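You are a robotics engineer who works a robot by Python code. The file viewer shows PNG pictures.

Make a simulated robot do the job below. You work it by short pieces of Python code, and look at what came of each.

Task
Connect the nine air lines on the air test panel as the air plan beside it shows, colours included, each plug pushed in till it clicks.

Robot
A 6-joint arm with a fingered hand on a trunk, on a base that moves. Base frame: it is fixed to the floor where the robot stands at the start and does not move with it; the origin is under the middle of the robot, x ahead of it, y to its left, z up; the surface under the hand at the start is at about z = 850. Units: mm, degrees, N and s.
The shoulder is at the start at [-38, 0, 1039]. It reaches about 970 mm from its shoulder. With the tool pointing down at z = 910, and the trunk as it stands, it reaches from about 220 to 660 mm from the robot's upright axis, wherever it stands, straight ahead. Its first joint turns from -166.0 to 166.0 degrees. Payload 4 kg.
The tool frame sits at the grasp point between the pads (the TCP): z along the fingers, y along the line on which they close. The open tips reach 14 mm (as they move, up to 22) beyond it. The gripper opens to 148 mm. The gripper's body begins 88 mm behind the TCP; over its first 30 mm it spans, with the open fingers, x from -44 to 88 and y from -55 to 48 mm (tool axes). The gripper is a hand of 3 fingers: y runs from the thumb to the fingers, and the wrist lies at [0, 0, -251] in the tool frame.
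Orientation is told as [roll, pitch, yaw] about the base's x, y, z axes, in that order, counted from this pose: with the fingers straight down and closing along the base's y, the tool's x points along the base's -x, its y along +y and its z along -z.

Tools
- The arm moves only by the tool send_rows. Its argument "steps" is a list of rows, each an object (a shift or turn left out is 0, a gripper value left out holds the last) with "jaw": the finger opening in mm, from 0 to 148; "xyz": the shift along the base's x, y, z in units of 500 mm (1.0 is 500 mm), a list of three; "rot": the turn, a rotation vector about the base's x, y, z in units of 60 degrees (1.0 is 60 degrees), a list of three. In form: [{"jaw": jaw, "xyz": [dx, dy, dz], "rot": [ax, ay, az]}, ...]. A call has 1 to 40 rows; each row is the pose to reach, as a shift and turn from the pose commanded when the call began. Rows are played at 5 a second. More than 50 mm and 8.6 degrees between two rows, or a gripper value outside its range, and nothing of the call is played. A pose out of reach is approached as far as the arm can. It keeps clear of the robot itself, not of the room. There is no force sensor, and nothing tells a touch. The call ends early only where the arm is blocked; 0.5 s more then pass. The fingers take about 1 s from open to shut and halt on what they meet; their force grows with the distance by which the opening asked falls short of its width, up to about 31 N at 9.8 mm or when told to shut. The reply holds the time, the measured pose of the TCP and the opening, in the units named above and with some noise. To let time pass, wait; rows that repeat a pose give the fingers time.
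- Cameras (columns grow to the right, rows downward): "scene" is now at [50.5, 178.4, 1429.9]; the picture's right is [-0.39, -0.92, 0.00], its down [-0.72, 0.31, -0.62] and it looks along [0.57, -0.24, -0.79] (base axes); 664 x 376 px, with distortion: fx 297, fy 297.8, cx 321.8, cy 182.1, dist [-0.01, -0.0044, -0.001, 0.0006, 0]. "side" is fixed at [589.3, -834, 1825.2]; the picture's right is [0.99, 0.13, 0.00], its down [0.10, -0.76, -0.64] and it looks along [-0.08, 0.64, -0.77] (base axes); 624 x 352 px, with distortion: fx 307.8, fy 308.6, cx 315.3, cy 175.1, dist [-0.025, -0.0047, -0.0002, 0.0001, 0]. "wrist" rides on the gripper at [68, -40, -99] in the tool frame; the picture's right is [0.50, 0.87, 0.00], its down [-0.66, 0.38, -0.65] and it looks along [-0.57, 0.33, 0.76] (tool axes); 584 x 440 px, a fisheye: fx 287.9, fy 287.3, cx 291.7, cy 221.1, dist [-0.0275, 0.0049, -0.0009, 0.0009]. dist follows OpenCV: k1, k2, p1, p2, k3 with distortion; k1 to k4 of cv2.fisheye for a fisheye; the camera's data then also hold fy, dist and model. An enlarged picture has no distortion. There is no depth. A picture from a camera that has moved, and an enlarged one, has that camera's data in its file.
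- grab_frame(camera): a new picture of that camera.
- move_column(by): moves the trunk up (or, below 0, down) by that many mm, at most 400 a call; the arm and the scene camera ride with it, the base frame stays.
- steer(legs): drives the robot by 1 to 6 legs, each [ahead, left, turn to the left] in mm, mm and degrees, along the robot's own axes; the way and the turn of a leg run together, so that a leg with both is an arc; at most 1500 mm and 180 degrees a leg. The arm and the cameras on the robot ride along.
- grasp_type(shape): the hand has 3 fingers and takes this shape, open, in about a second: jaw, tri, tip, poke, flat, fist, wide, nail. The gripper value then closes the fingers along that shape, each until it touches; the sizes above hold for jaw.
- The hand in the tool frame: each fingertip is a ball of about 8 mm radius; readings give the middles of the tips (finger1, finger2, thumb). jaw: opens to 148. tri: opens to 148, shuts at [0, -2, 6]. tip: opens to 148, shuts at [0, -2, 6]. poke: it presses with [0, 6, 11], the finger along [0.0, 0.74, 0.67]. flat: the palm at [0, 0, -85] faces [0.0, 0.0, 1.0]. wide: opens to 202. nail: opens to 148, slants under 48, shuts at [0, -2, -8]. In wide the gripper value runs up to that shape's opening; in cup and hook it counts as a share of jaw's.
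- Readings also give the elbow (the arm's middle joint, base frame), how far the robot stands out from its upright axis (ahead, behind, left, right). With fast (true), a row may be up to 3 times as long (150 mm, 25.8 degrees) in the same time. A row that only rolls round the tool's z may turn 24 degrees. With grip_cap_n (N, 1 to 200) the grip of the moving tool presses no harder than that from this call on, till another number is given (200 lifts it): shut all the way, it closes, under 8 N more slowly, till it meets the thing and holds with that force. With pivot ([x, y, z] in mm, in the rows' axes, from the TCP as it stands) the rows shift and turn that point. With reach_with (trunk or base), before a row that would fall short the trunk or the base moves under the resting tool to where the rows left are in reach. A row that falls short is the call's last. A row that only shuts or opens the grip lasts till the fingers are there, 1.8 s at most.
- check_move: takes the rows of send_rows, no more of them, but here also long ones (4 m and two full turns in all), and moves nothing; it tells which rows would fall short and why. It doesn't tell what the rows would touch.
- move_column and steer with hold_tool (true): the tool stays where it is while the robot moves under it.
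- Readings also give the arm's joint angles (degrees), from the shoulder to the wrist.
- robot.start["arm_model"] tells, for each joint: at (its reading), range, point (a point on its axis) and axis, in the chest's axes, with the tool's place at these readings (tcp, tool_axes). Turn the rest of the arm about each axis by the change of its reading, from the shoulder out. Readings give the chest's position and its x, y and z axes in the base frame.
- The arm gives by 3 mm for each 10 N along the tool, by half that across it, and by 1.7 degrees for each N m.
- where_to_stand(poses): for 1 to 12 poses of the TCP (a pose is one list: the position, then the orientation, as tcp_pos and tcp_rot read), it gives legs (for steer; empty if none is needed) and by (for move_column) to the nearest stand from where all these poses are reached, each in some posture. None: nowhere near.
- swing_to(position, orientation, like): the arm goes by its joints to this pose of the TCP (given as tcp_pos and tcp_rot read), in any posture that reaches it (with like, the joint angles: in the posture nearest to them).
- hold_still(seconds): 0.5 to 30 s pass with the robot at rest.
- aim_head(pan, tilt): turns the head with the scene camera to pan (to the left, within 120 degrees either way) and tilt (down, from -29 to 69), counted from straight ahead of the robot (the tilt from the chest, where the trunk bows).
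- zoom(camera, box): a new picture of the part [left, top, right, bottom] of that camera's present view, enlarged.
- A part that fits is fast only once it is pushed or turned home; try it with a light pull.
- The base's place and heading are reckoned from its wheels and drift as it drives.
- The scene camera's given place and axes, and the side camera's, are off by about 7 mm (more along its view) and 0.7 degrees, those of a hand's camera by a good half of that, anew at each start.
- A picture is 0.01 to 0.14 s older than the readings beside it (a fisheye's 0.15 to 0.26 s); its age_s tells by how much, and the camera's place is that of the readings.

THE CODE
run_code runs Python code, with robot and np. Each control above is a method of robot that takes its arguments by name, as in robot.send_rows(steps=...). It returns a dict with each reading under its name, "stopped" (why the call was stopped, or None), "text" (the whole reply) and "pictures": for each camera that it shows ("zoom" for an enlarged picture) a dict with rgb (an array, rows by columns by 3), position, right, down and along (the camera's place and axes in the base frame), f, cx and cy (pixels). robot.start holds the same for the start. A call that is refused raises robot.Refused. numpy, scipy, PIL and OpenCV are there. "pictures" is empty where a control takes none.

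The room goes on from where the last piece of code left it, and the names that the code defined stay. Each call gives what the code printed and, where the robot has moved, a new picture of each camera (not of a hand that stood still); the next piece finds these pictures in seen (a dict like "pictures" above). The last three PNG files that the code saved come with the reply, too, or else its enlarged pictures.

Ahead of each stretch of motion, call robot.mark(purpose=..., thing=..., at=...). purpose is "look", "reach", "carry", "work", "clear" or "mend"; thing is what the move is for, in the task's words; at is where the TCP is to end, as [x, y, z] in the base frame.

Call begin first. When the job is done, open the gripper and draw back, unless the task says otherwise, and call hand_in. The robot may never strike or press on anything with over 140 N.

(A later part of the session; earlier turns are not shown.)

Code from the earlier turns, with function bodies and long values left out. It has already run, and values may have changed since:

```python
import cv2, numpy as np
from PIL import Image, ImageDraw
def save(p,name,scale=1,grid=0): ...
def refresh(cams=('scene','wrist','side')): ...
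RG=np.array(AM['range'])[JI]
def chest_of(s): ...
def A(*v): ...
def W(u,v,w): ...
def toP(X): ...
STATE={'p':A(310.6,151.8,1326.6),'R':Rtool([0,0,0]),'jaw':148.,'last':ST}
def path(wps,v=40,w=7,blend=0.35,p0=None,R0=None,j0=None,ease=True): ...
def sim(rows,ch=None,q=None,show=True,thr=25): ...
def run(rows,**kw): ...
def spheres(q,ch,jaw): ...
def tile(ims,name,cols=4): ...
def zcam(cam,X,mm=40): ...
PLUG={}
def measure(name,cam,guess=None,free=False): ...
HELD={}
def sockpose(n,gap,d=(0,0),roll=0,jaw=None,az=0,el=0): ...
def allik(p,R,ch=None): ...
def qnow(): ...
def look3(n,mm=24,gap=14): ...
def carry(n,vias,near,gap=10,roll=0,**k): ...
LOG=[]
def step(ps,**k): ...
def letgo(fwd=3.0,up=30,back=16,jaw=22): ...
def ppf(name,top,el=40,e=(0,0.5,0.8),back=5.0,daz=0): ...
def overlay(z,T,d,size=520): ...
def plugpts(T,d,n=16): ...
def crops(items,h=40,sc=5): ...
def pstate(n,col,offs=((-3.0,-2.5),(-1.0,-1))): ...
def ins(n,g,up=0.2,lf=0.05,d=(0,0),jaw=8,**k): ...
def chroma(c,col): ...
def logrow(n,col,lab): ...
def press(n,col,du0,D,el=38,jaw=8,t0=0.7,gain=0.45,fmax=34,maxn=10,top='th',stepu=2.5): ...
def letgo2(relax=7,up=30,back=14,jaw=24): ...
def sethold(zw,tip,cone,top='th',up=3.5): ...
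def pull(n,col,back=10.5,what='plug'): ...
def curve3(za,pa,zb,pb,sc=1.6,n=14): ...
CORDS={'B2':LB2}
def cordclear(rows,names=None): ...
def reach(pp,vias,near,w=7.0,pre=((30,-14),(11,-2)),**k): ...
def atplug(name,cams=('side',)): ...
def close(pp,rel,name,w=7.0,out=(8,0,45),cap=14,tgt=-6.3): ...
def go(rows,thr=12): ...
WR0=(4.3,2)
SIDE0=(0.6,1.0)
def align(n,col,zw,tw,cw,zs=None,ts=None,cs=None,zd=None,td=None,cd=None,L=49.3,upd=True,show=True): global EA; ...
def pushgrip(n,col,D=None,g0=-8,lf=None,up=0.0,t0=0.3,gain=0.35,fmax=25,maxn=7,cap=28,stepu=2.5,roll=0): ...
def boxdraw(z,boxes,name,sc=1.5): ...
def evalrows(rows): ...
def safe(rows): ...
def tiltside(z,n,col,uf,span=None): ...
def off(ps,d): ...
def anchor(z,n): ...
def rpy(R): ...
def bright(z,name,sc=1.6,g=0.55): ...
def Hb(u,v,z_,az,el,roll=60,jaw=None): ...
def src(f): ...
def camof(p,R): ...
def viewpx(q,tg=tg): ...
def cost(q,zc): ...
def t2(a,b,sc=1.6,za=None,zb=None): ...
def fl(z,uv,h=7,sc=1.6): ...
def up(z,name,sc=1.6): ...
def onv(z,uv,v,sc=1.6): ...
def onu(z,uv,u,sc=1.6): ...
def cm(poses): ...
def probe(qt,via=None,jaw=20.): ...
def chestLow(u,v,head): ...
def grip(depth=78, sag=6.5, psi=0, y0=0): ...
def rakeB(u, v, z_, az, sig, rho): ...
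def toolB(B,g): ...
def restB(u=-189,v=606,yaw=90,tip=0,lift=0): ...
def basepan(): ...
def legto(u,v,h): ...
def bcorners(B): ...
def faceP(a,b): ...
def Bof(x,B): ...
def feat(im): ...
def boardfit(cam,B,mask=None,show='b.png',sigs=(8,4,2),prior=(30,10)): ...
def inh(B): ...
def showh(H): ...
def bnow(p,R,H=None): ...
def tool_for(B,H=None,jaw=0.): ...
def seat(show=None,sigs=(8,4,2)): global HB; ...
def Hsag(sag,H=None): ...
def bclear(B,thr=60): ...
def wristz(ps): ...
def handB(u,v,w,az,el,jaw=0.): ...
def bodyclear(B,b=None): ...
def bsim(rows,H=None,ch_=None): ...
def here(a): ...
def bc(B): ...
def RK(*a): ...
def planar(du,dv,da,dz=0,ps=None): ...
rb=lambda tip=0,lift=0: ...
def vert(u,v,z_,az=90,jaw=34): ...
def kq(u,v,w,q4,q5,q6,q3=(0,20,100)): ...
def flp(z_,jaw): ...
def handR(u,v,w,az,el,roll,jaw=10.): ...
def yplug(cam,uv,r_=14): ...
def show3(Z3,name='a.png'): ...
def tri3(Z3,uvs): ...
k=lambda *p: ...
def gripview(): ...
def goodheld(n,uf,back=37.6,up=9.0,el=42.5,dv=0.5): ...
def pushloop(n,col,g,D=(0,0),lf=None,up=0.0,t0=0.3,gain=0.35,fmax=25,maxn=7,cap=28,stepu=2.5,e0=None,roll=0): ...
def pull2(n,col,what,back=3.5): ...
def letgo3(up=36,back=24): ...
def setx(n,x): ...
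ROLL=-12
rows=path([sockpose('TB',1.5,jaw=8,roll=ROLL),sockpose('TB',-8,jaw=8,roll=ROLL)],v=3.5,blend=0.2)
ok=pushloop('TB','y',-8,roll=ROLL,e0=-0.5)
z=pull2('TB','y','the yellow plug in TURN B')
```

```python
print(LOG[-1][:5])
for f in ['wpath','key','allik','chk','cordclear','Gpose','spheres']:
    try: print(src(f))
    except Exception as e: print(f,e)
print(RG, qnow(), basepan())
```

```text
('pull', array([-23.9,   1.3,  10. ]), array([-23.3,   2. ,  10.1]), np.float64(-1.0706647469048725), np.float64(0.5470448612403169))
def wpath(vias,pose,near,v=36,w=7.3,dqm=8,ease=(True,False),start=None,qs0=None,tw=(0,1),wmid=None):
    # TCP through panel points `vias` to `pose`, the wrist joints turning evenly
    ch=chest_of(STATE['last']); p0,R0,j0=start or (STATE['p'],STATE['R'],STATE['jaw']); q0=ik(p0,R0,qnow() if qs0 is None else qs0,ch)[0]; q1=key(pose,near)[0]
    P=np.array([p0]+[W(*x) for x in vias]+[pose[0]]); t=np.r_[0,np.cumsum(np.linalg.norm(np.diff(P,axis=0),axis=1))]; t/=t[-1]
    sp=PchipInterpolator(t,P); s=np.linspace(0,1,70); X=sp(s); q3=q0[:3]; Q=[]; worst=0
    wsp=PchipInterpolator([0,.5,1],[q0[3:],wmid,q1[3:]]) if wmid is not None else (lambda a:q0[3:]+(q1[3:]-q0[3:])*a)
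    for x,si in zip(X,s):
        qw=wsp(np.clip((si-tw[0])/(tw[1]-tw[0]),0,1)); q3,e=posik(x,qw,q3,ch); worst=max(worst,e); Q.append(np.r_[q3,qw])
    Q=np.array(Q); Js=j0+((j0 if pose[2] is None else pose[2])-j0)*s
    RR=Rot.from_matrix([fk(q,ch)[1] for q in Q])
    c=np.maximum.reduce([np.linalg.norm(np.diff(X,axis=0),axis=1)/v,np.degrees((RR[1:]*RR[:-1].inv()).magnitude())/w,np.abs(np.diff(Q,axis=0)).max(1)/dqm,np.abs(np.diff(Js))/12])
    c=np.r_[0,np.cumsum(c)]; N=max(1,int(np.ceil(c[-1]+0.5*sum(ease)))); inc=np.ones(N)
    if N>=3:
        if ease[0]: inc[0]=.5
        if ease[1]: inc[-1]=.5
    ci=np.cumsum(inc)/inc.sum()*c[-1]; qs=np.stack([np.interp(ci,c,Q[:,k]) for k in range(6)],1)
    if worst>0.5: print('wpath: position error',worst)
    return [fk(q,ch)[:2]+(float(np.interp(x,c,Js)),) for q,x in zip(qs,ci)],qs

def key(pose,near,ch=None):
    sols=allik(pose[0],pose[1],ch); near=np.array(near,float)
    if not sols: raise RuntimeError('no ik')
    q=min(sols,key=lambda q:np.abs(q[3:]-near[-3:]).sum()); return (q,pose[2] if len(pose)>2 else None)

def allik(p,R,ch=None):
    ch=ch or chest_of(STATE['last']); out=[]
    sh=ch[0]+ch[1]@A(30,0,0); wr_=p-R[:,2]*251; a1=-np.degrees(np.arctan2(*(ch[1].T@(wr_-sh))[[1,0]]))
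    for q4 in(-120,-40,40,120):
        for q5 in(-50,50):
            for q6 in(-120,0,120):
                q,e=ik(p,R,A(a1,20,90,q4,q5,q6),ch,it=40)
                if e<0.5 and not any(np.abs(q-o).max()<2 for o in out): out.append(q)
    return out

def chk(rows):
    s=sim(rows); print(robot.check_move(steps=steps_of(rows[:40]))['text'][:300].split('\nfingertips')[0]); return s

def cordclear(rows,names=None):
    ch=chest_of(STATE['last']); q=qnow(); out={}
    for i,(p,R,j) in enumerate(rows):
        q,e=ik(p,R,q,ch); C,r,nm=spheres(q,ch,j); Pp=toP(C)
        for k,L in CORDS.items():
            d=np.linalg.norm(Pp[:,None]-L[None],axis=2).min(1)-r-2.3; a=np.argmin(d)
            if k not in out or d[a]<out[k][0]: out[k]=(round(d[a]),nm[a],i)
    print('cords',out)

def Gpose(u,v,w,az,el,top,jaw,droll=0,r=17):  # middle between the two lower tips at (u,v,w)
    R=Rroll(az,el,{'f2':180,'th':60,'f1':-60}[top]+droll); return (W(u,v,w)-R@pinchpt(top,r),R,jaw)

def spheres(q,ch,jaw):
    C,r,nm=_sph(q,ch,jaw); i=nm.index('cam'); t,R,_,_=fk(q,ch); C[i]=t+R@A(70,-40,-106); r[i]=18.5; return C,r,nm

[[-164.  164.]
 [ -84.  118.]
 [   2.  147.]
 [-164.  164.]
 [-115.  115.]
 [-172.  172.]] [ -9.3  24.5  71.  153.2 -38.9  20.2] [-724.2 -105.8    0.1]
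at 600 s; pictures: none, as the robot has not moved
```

```python
rows=letgo3(); robot.mark(purpose='clear',thing='yellow plug in TURN B',at=rows[-1][0].tolist()); sim(rows); run(rows,grip_cap_n=8)
refresh(); print(pstate('TB','y')[:2])
ims=[measure('B1a','scene'),measure('B1b','scene')]; a=PLUG['B1a']; b=PLUG['B1b']; ims+=[measure('B1a','side'),measure('B1b','side')]; tile(ims,'m.png',4); PLUG['B1a']=a; PLUG['B1b']=b
pp=ppf('B1a','th',42,back=9.5)
print('pick',[q.round() for q in allik(*pp(7)[:2])])
goodheld('V3A',0)
for n in ('V3A','V4A'):
    for roll in (0,-10,10): print(n,roll,[q.round() for q in allik(*sockpose(n,-12,roll=roll)[:2])])
```

```text
5 rows; ik err 0.0 max dq 1 limit margin 10 min|q5| 38 q [ -9.6  19.   74.2 154.1 -41.2  18.9] [(-2, 'tip-cyl', 0), (4, 'finger-cyl', 0)]
t 601.0 stopped None tcp [571.8, -48.0, 1110.5] [-38.9, 12.1, 93.4] err [ 0.3 -0.1 -0.5] [-0.   0.  -0.2] open 25.6
(np.float64(-1.1109405209980154), np.float64(0.1641529677454332))
B1a scene [-285.4  183.3  -86.7] fit 0.94
B1b scene [-325.2  181.2  -86.8] fit 0.93
B1a side [-283.5  181.8  -87. ] fit 0.74
B1b side [-323.3  179.7  -87. ] fit 0.76
pick [array([-46.,  55.,  57., -40.,  98., -37.]), array([-46.,  55.,  58., 140., -98., 143.])]
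V3A 0 [array([   2.,   29.,   92., -118.,   -2.,  -63.]), array([  2.,  29.,  92.,  61.,   2., 118.])]
V3A -10 [array([ -1.,  29.,  92., -88.,   8., -99.]), array([-1., 29., 92., 92., -8., 81.])]
V3A 10 [array([  6.,  29.,  92., -95., -11., -81.]), array([ 6., 30., 92., 85., 12., 99.])]
V4A 0 [array([  13.,   31.,   89., -105.,  -11.,  -82.]), array([13., 31., 89., 75., 11., 98.])]
V4A -10 [array([  10.,   30.,   90., -115.,   -2.,  -77.]), array([ 10.,  30.,  90.,  64.,   2., 104.])]
V4A 10 [array([  16.,   32.,   87., -102.,  -21.,  -79.]), array([ 16.,  32.,  87.,  78.,  21., 101.])]
at 601 s; pictures: scene, wrist, side, m.png
```

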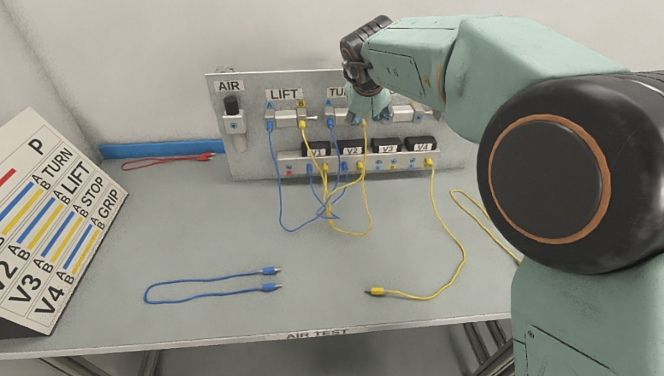

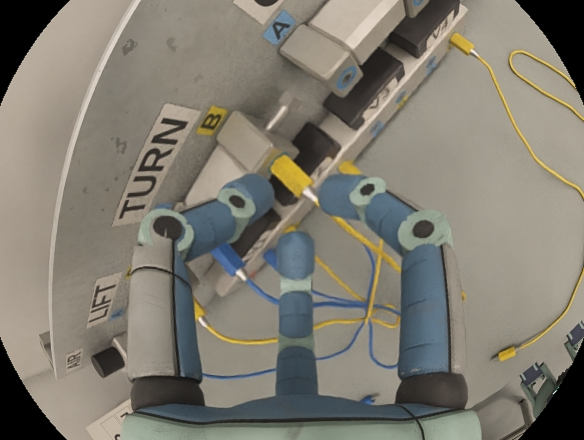

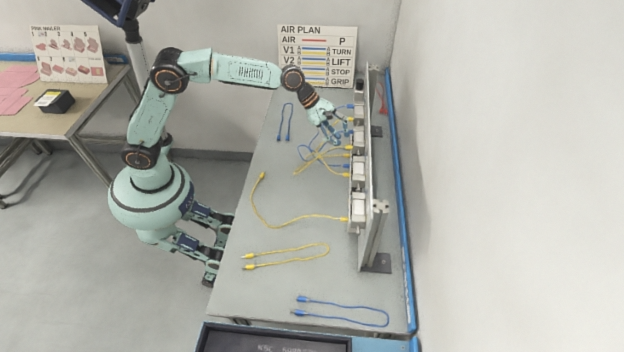

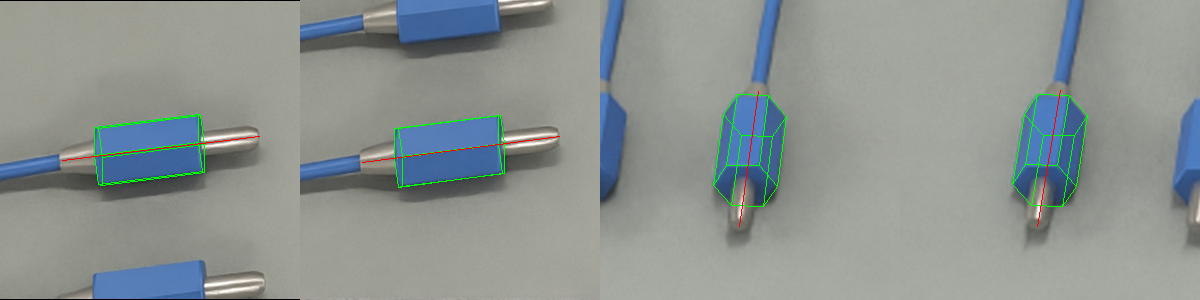

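```python
import types
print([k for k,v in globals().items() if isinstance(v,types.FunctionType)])
print({k:(len(v),v[0].round(),v[len(v)//2].round(),v[-1].round()) for k,v in CORDS.items()})
zs=zcam('scene',W(-120,-20,90),230); zd=zcam('side',W(-120,-20,90),230); save(zs,'a.png'); save(zd,'b.png')
```

```text
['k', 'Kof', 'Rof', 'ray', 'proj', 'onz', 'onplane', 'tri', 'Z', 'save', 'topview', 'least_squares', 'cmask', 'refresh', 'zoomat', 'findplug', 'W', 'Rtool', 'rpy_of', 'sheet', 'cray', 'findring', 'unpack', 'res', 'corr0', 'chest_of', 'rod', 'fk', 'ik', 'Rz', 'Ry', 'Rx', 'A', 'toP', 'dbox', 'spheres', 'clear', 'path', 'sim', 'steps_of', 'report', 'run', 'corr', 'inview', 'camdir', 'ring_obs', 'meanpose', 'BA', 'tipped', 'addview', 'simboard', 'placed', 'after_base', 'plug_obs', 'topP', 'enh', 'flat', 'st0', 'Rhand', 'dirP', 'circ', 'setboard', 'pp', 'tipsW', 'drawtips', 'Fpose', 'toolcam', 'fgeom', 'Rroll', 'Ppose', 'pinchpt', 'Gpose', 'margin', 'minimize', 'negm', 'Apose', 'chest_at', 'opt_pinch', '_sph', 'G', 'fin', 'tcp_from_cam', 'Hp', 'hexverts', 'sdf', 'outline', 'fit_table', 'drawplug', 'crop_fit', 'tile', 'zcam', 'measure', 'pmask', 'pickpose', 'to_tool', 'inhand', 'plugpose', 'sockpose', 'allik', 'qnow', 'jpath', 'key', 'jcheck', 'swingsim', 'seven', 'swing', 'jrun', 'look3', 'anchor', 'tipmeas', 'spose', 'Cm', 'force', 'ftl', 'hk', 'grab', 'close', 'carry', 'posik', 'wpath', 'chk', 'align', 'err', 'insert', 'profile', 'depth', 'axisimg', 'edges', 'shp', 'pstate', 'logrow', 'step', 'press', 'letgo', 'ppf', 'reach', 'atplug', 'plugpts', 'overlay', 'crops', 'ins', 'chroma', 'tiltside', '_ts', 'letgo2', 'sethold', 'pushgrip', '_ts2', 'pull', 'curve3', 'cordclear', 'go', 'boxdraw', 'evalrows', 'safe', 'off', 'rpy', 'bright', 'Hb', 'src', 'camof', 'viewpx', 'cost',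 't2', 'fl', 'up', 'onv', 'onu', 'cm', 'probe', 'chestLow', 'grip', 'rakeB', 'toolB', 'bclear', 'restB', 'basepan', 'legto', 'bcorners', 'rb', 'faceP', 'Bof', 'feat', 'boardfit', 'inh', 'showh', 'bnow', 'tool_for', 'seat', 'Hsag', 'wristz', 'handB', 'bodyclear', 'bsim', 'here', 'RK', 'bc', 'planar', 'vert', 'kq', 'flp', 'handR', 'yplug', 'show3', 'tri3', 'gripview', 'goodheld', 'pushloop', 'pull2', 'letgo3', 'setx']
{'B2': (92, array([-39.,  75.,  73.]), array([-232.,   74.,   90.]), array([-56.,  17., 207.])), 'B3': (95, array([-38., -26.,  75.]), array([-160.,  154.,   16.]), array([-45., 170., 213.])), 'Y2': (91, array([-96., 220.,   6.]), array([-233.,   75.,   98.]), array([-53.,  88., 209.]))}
at 601 s; pictures: a.png, b.png
```

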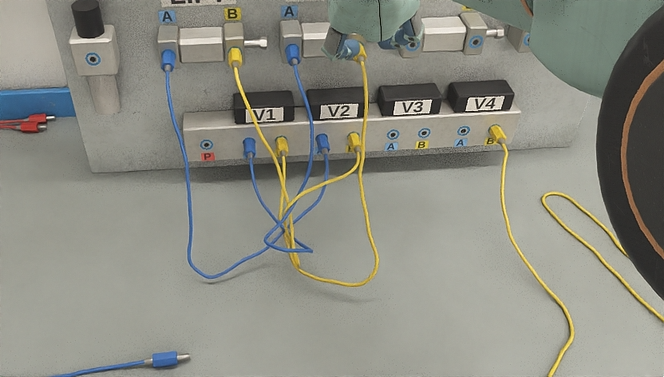

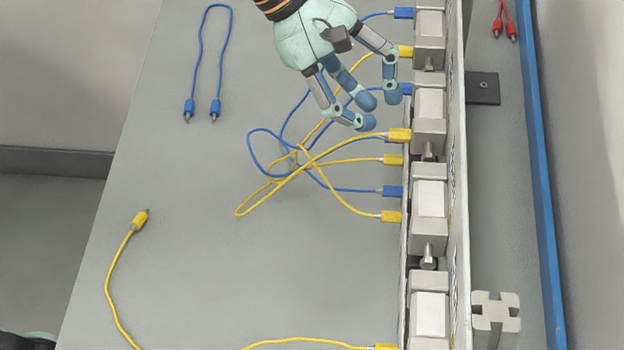

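```python
print(zs['rgb'].shape,zd['rgb'].shape,Image.open('a.png').size)
pa=[(362,58),(364,90),(365,130),(362,170),(366,210),(373,245),(377,268),(368,282),(345,284),(315,278),(298,265),(287,240),(283,200),(283,165)]
pb=[(380,135),(355,138),(330,150),(305,166),(280,184),(258,202),(242,214),(237,213),(243,204),(262,188),(285,177),(320,165),(350,160),(376,159)]
Y1=curve3(zs,pa,zd,pb,sc=1.0); print(Y1[::6].round()); CORDS['Y1']=Y1
for n in ('V3A','V4A'):
    for roll in (-20,-10,0,10,20):
        print(n,roll,end=' '); ch=chest_of(STATE['last']); p,R,j=sockpose(n,-12,roll=roll,jaw=8)
        for g in (10,-12):
            p,R,j=sockpose(n,g,roll=roll,jaw=8); q=allik(p,R)[0]; C,r,nm=spheres(q,ch,j); Pp=toP(C); d=np.linalg.norm(Pp[:,None]-Y1[None],axis=2).min(1)-r-2.3; print(round(d.min()),nm[d.argmin()],end=' ')
        print()
```

```text
(377, 664, 3) (350, 624, 3) (664, 377)
[[ -41.  -62.  213.]
 [ -65.  -60.  204.]
 [ -89.  -57.  182.]
 [-110.  -56.  162.]
 [-134.  -51.  130.]
 [-156.  -51.  105.]
 [-179.  -55.   80.]
 [-201.  -60.   54.]
 [-219.  -48.   33.]
 [-209.  -10.   22.]
 [-188.   19.   19.]
 [-162.   33.   25.]
 [-134.   38.   38.]
 [-105.   38.   51.]
 [ -76.   36.   64.]
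 [ -47.   33.   70.]]
V3A -20 -2 hand -8 hand 
V3A -10 10 hand 4 hand 
V3A 0 20 hand 19 hand 
V3A 10 33 hand 34 hand 
V3A 20 47 hand 47 hand 
V4A -20 90 hand 89 hand 
V4A -10 106 hand 103 hand 
V4A 0 119 hand 118 hand 
V4A 10 132 hand 133 hand 
V4A 20 141 finger 145 finger
at 601 s; pictures: none, as the robot has not moved
```

```python
pp=ppf('B1a','th',42,back=9.5); print(toP(STATE['p']))
rows=reach(pp,[(-150,0,270),(-255,130,190)],(140,-98,143),pre=((32,-18),(12,-4))); safe(rows)
for p,R,j in rows[::2]: print(toP(p).round(),end=' ')
```

```text
[-47.9 -60.8 259.3]
21 rows; ik err 0.0 max dq 8 limit margin 10 min|q5| 43 q [-46.3  55.2  57.5 140.5 -98.  143.2] [(-2, 'tip-table', 20), (3, 'finger-table', 20)]
every row is in reach
cords {'B2': (54, 'finger', 0), 'B3': (99, 'finger', 20), 'Y2': (81, 'tip', 12), 'Y1': (37, 'tip', 0)}
[[ -11.   18.   75.  154.  -43.   23.]
 [ -35.   16.   81.  147.  -74.   83.]
 [ -48.   55.   52.  141. -103.  141.]]
[-62. -54. 263.] [-114.  -26.  269.] [-158.    7.  270.] [-197.   47.  254.] [-231.   91.  225.] [-255.  130.  190.] [-271.  161.  150.] [-282.  187.  101.] [-287.  207.   50.] [-286.  193.   30.] [-286.  189.   18.]
at 601 s; pictures: scene, wrist, side
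```

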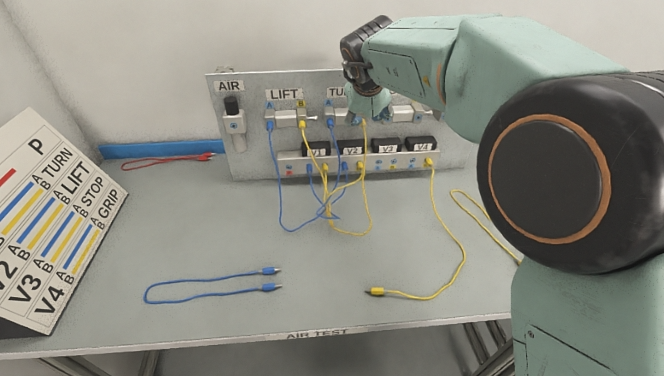

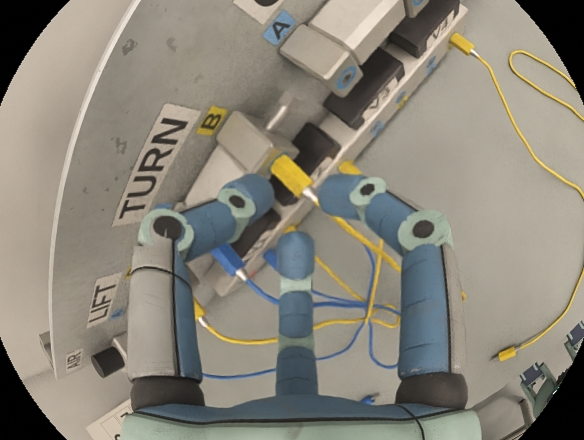

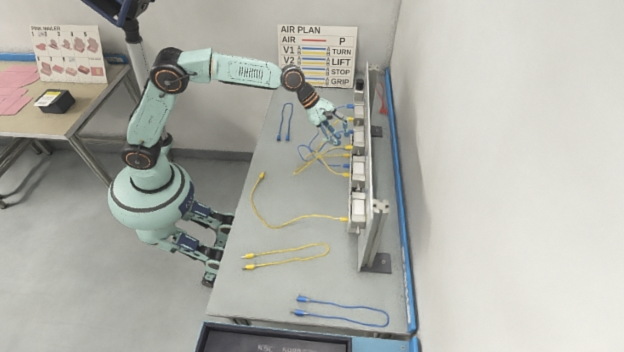

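```python
robot.mark(purpose='reach',thing='blue air line plug for V3 A',at=rows[-1][0].tolist())
run(rows,grip_cap_n=8); rel=atplug('B1a')
```

```text
t 605.7 stopped None tcp [318.2, 187.9, 870.6] [-47.8, -0.1, 6.8] err [-0.   1.3  0.4] [ 0.2 -0.1 -0.1] open 27.7
B1a wrist [-285.   186.6  -86.4] fit 0.77
tips mid [-10.   -0.5   6.7] wrist fit [-3.3  0.6] -> tips rel. plug [-6.7 -1.1] daz 0.4
at 606 s; pictures: scene, wrist, side, m.png
```

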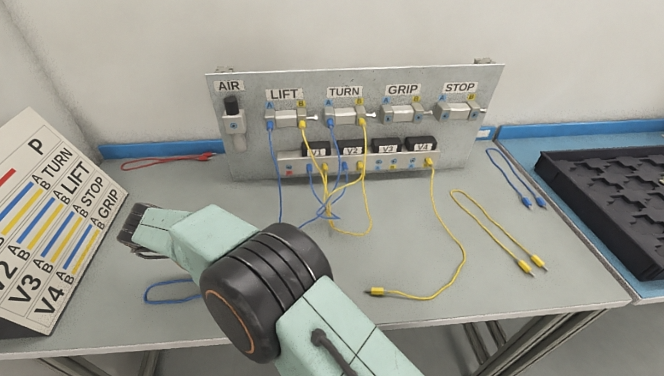

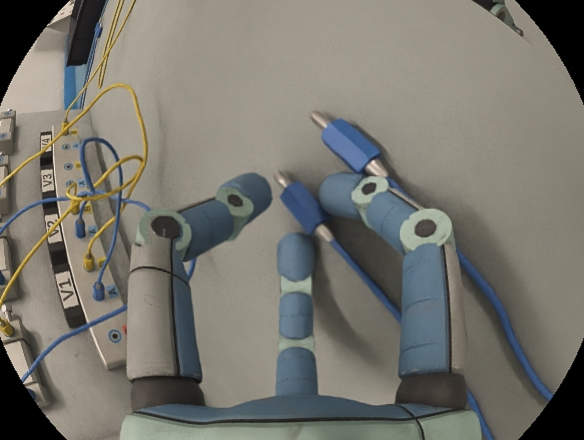

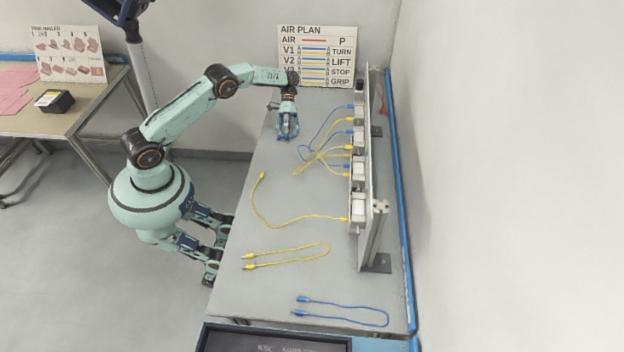

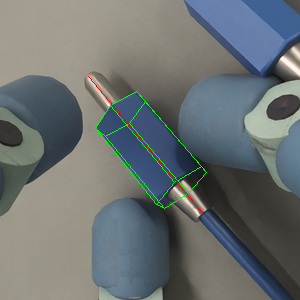

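```python
z=zcam('wrist',W(PLUG['B1a'][0],PLUG['B1a'][1],7),38); save(z,'a.png'); zd=zcam('side',W(PLUG['B1a'][0],PLUG['B1a'][1],7),60); save(zd,'b.png')
```

```text
at 606 s; pictures: a.png, b.png
```

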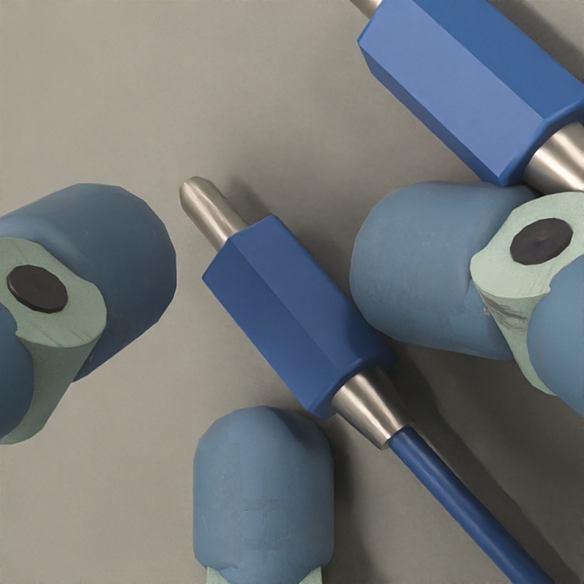

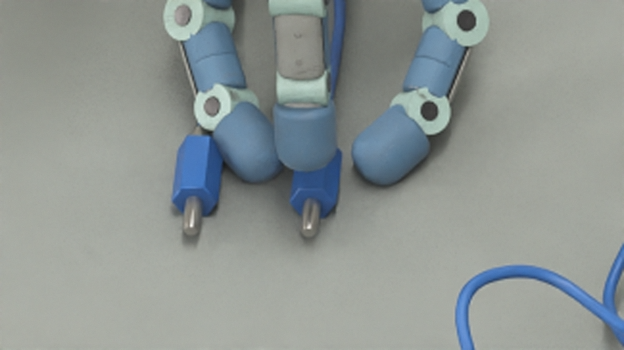

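```python
robot.mark(purpose='carry',thing='blue air line plug to V3 A',at=sockpose('V3A',10,roll=13)[0].tolist())
close(pp,rel,'B1a',w=5.6,out=(12,0,45),tgt=-8.0); zw=gripview()
```

```text
t 612.1 stopped None tcp [317.7, 191.9, 866.6] [-47.8, -0.1, 6.8] err [-1.   1.8  0.2] [ 0.2 -0.1 -0.1] open 16.2
[[10.9, 3.1, 2.6], [-11.5, 4.6, 3.6], [-0.3, -8.6, 1.8]]
t 613.6 stopped None tcp [321.9, 180.0, 910.5] [-47.8, -0.1, 6.8] err [ 1.7  1.8 -0.9] [ 0.2 -0.1 -0.1] open 14.2
[[9.7, 3.4, 3.1], [-11.8, 2.8, 2.6], [0.6, -5.4, 2.1]]
at 614 s; pictures: scene, wrist, side, a.png, b.png
```

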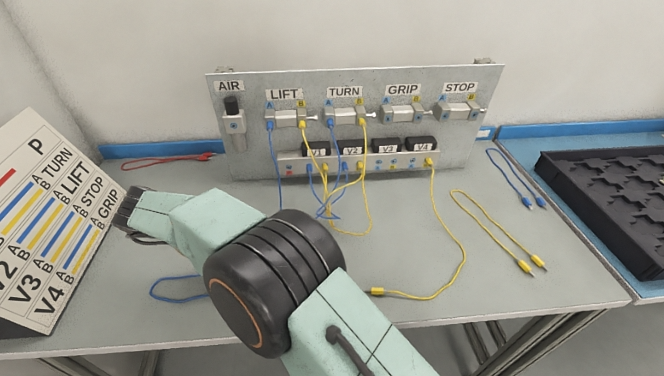

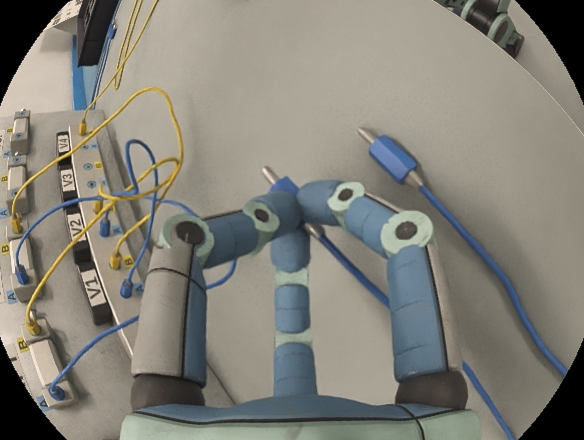

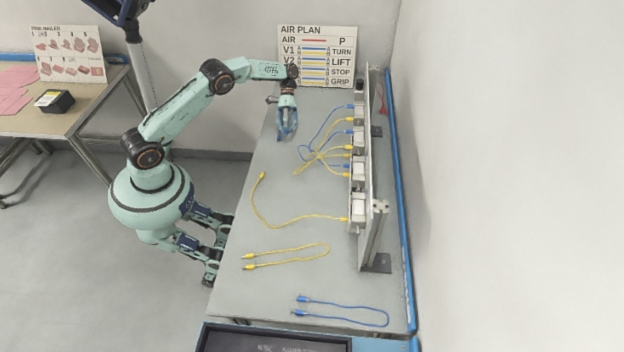

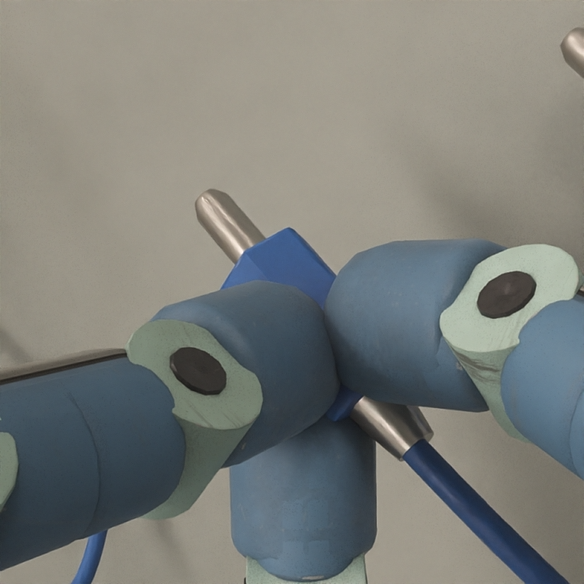

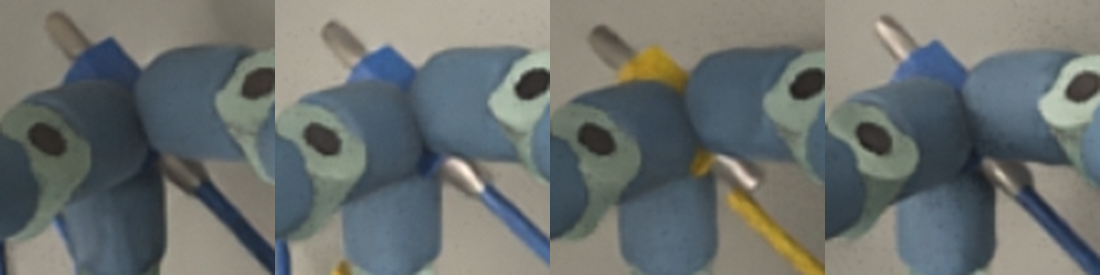

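```python
sethold(zw,(203,195),(417,450),up=2); print('pitch',np.degrees(np.arccos(HELD['ax'][2])))
ROLL=12; BIAS=A(0,0.3,0.5)
rows=carry('V3A',[(-300,60,115),(-270,-90,135),(-160,-150,110)],(85,12,99),roll=ROLL); cordclear(rows)
```

```text
tip [ -0.4 -20.2  32.8] cone [ 0.2 13.7 -4.2] pitch above tool z 42.5 yaw -0.6
{'tip': array([ -0.4, -21. ,  32. ]), 'ax': array([-0. , -0.7,  0.7]), 'top': 'th'}
pitch 44.49841161289737
21 rows; ik err 0.0 max dq 8 limit margin 17 min|q5| 1 q [  6.2  27.2  95.3  82.9  12.7 102.4] []
every row is in reach
[[-46.  49.  63. 139. -98. 141.]
 [-24.   2. 123. 117. -44. 116.]
 [  7.  23. 102.  94.  13.  91.]]
[-282.  136.   58.] [-283.  103.   78.] [-282.   62.   96.] [-279.    9.  109.] [-266.  -56.  118.] [-242. -112.  123.] [-190. -148.  115.] [-124. -162.  100.] [ -65. -143.   85.] [ -26. -126.   74.] [ -10. -126.   72.] cords {'B2': (49, 'tip', 5), 'B3': (68, 'finger', 20), 'Y2': (43, 'tip', 5), 'Y1': (35, 'hand', 20)}
at 614 s; pictures: scene, wrist, side
```

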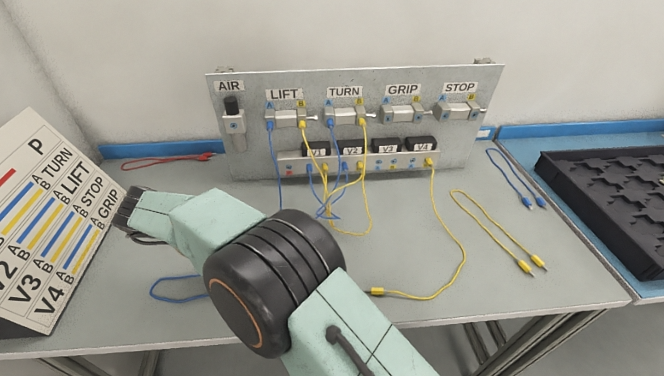

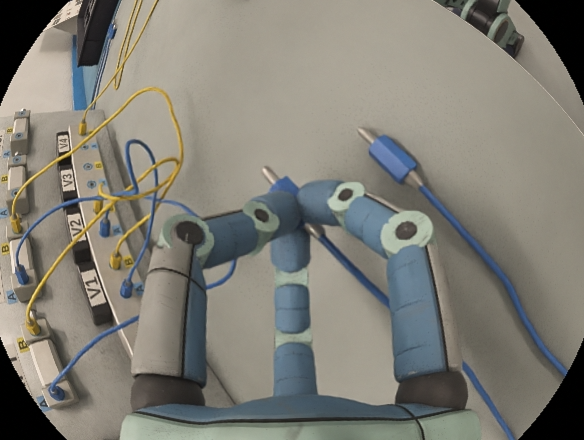

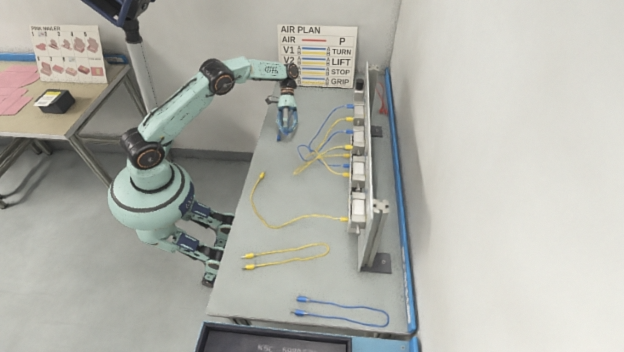

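```python
go(rows); print(qnow()); zw,zs,zd=look3('V3A'); save(zw,'a.png'); save(zs,'b.png'); save(zd,'c.png')
```

```text
t 618.2 stopped None tcp [573.7, -114.2, 930.7] [-45.2, -11.4, 93.1] err [-2.3 -0.3 -0.9] [0.  0.2 0.1] open 13.1
[  6.1  27.2  95.2  81.4  12.8 104. ]
at 618 s; pictures: scene, wrist, side, a.png, b.png, c.png
```

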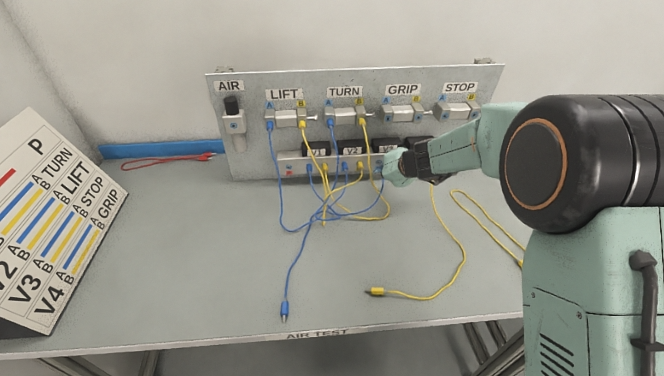

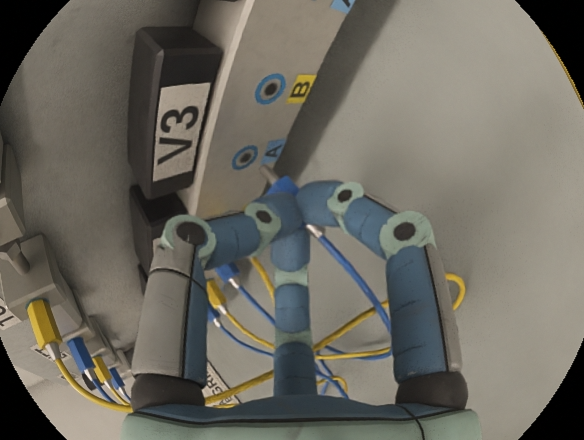

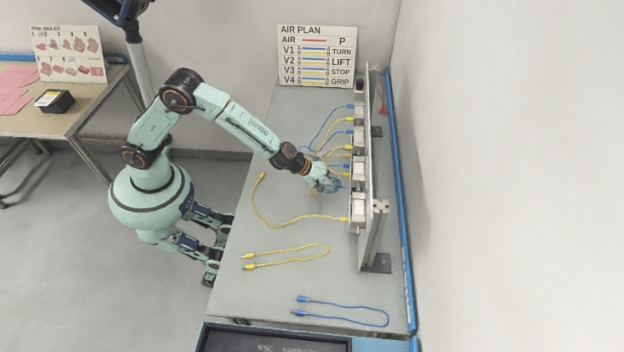

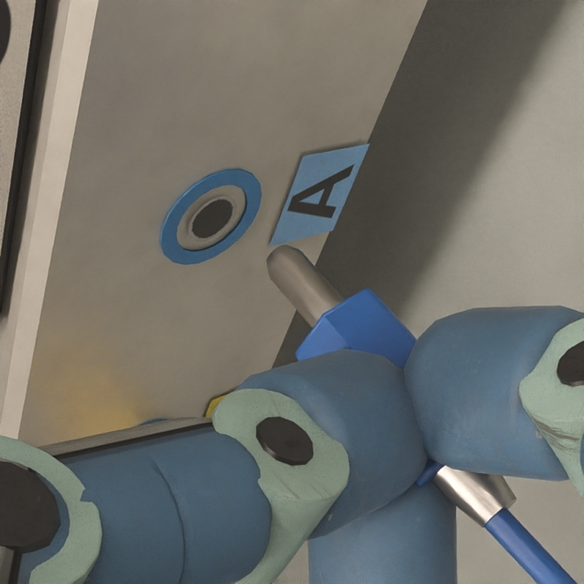

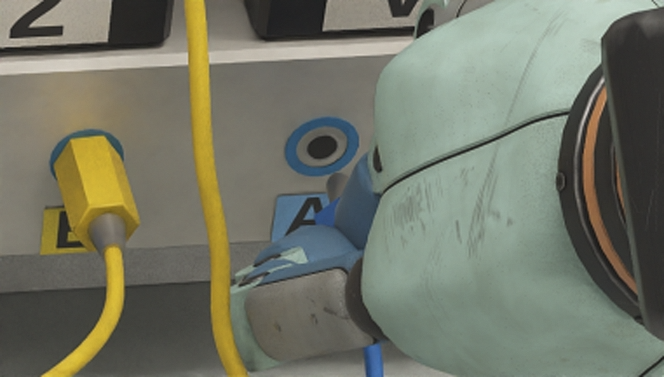

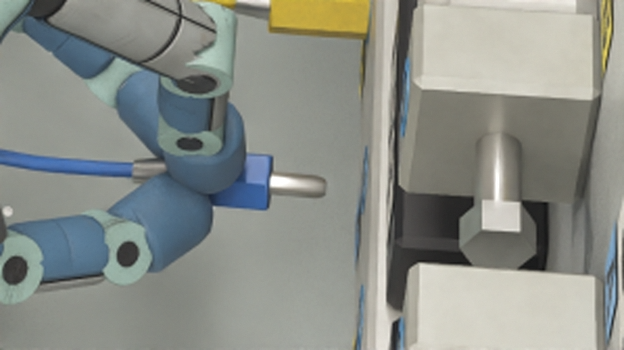

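```python
x=align('V3A','b',zw,(274,252),(499,516),zs,(338,177),None,zd,(327,187),(133,168))
z2=zcam('scene',W(-200,-20,50),260); save(z2,'b.png'); z3=zcam('side',W(-200,-20,50),260); save(z3,'c.png')
```

```text
wrist ring shift [ 0.3 -0.9 -0.8] dia 17.3
scene ring shift [-0.1 -0.1 -0. ] dia 17.4
side tilt 0.2 q 1.0
tip rel. socket [-10.4  -2.1  -2.6] az -1.6 el -0.7; side shift 1.9 -0.3 wrist range 5.7 res 3.4 | model [-12.4  -0.9  -2. ] 0.2 0.2
at 618 s; pictures: al.png, b.png, c.png
```

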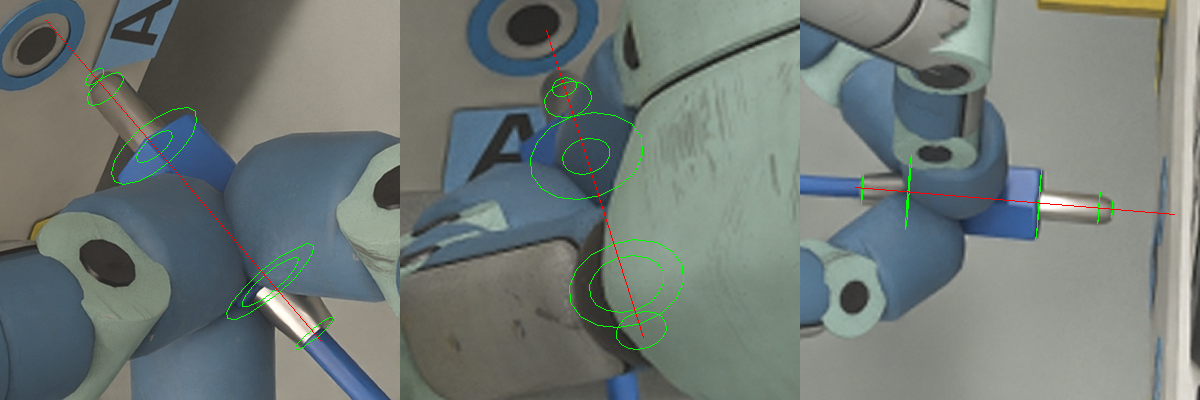

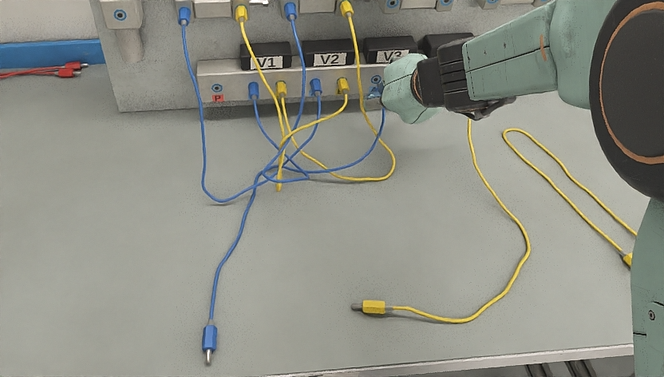

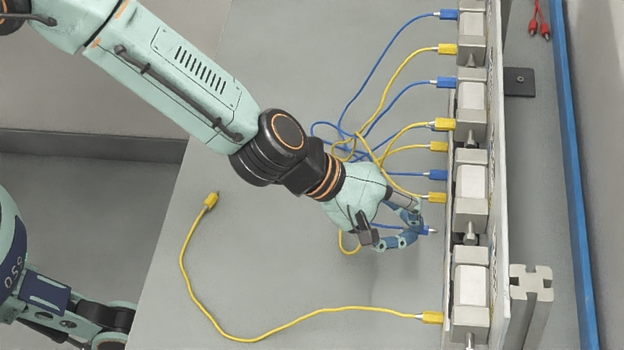

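```python
robot.mark(purpose='work',thing='push the blue plug into V3 A',at=sockpose('V3A',-15,roll=ROLL)[0].tolist())
print(WR0,SIDE0)
run(path([sockpose('V3A',4,jaw=8,roll=ROLL)],v=6)); zw,zs,zd=look3('V3A'); save(zw,'a.png'); save(zs,'b.png'); save(zd,'c.png')
```

```text
(4.3, 2) (0.6, 1.0)
t 618.8 stopped None tcp [582.0, -111.8, 934.4] [-44.6, -12.9, 94.3] err [-0.5  0.9 -0.3] [ 0.1  0.1 -0.2] open 13.0
at 619 s; pictures: scene, wrist, side, a.png, b.png, c.png
```

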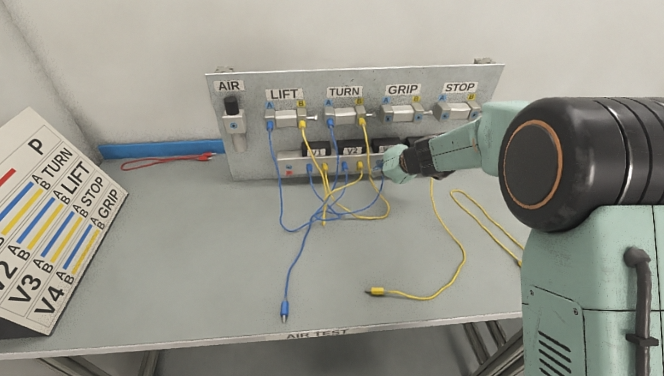

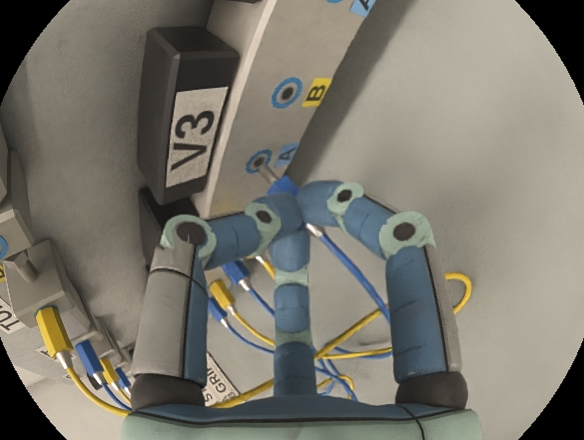

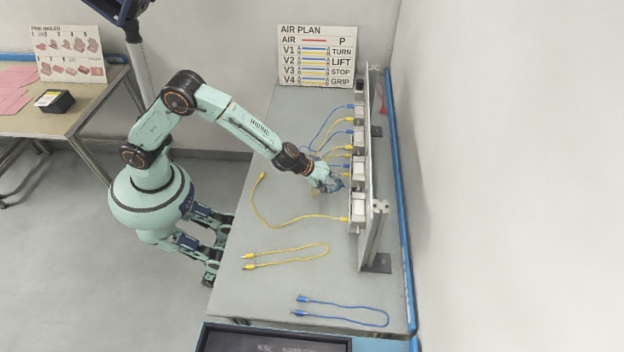

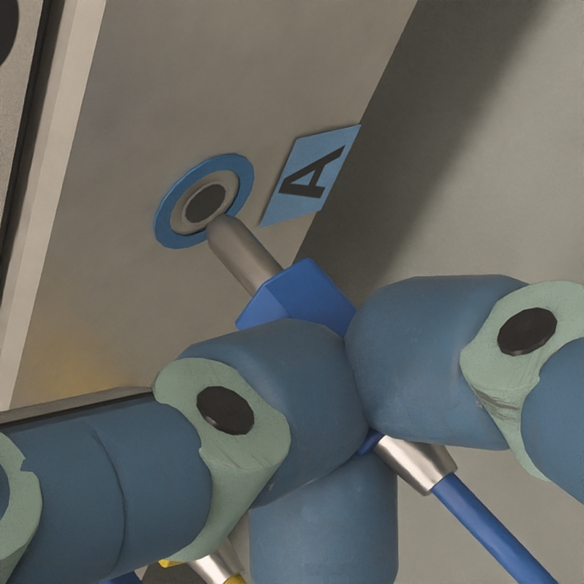

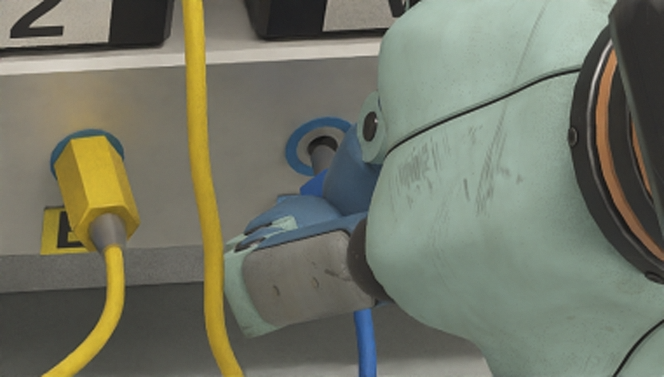

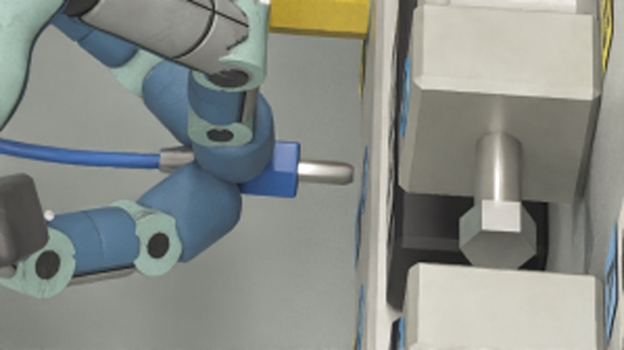

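```python
x=align('V3A','b',zw,(214,220),(443,484),zs,(322,152),None,zd,(353,174),(160,158))
```

```text
wrist no ring: stored shift
scene no ring: stored shift
side tilt 0.2 q 1.0
tip rel. socket [-2.9  0.2 -0.4] az -2.0 el -2.1; side shift 2.4 0.2 wrist range 4.7 res 2.8 | model [-5.3 -1.3 -0.8] -0.2 -0.0
at 619 s; pictures: al.png
```

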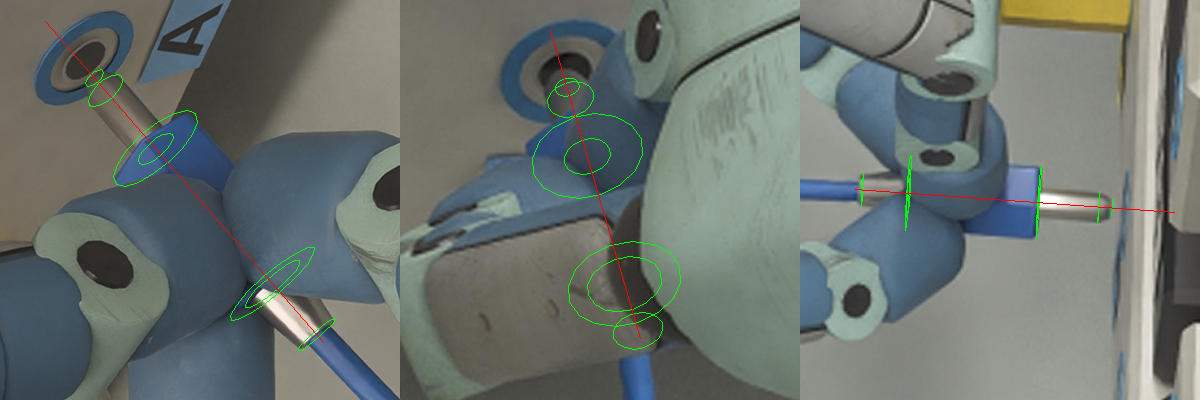

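```python
setx('V3A',(-3.1,0.1,-0.4,-0.7,-0.7)); LF=0.0
rows=path([sockpose('V3A',1.5,jaw=8,roll=ROLL),sockpose('V3A',-8,jaw=8,roll=ROLL)],v=3.5,blend=0.2); sim(rows)
run(rows); z=logrow('V3A','b',-8); save(z,'a.png')
```

```text
5 rows; ik err 0.0 max dq 4 limit margin 54 min|q5| 17 q [  7.3  29.8  89.   67.3  18.  117.7] [(8, 'tip-manif', 4), (13, 'finger-valves', 4), (13, 'tip-valves', 4), (15, 'finger-manif', 4)]
t 620.0 stopped None tcp [592.2, -112.8, 937.2] [-43.8, -13.6, 94.9] err [-1.6 -0.1  1.7] [ 0.2  0.2 -0.1] open 12.7
    -8 cmd [-29.8  -1.6  10.7] err [-1.6 -0.   1.7] hex  -9.28 ( 0.3) rear-up   3.4 deg (edge -5.4 q 1.0) [ 4.   3.3 -5.3]
at 620 s; pictures: scene, wrist, side, a.png
```

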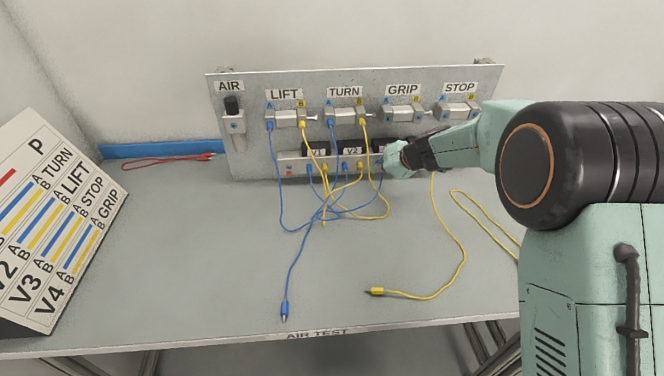

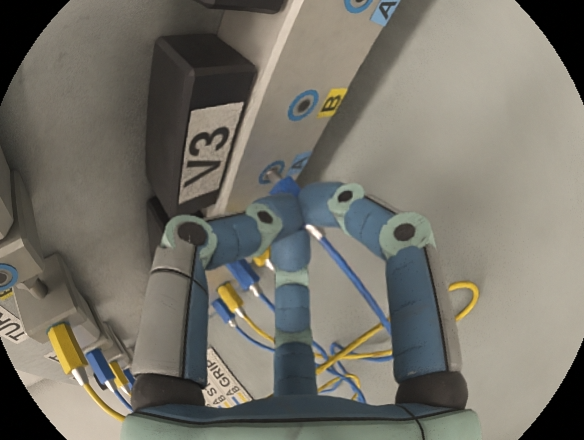

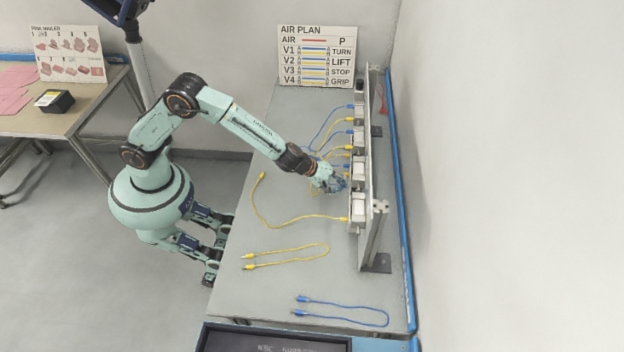

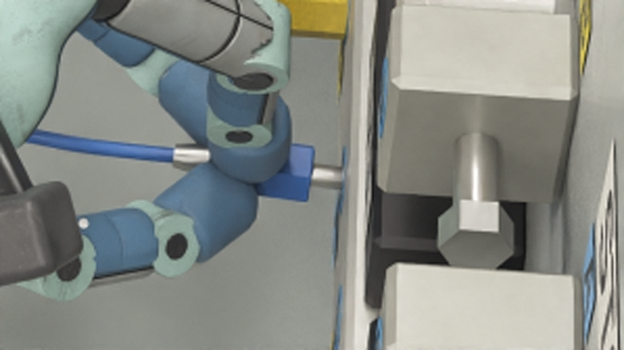

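```python
ok=pushloop('V3A','b',-8,roll=ROLL,e0=-0.6); print(ok); save(dict(rgb=LOG[-1][5]),'a.png')
```

```text
-10.5 cmd [-27.3  -1.6   9.7] err [-2.6 -0.8  0.8] hex  -7.99 ( 0.2) rear-up   3.1 deg (edge -5.3 q 1.0) [ 4.   3.8 -2.6]
 -13.0 cmd [-24.8  -1.6   8.7] err [-4.4  0.1  1.6] hex  -7.61 ( 0.0) rear-up   2.8 deg (edge -5.7 q 1.0) [ 5.4  3.8 -1.9]
 -15.5 cmd [-22.3  -1.6   7.8] err [-5.6 -0.2  2.8] hex  -7.41 (-0.0) rear-up   1.9 deg (edge -5.9 q 1.0) [ 5.4  3.8 -0.9]
 -18.0 cmd [-19.8  -1.6   7.2] err [-6.7  0.6  2.5] hex  -7.33 (-0.0) rear-up   1.2 deg (edge -6.0 q 1.0) [6.6 3.8 0.1]
 -18.0 cmd [-19.8  -1.6   6.9] err [-6.5  0.5  2.9] hex  -7.28 (-0.1) rear-up   1.0 deg (edge -6.0 q 1.0) [6.6 3.8 0.1]
 -18.0 cmd [-19.8  -1.6   6.7] err [-6.3  0.5  3. ] hex  -7.28 (-0.1) rear-up   0.3 deg (edge -5.9 q 1.0) [6.6 3.8 0.1]
 -18.0 cmd [-19.8  -1.6   6.7] err [-6.3  0.5  3. ] hex  -7.28 (-0.1) rear-up   1.0 deg (edge -6.0 q 1.0) [6.6 3.8 0.1]
False
at 623 s; pictures: scene, wrist, side, a.png
```

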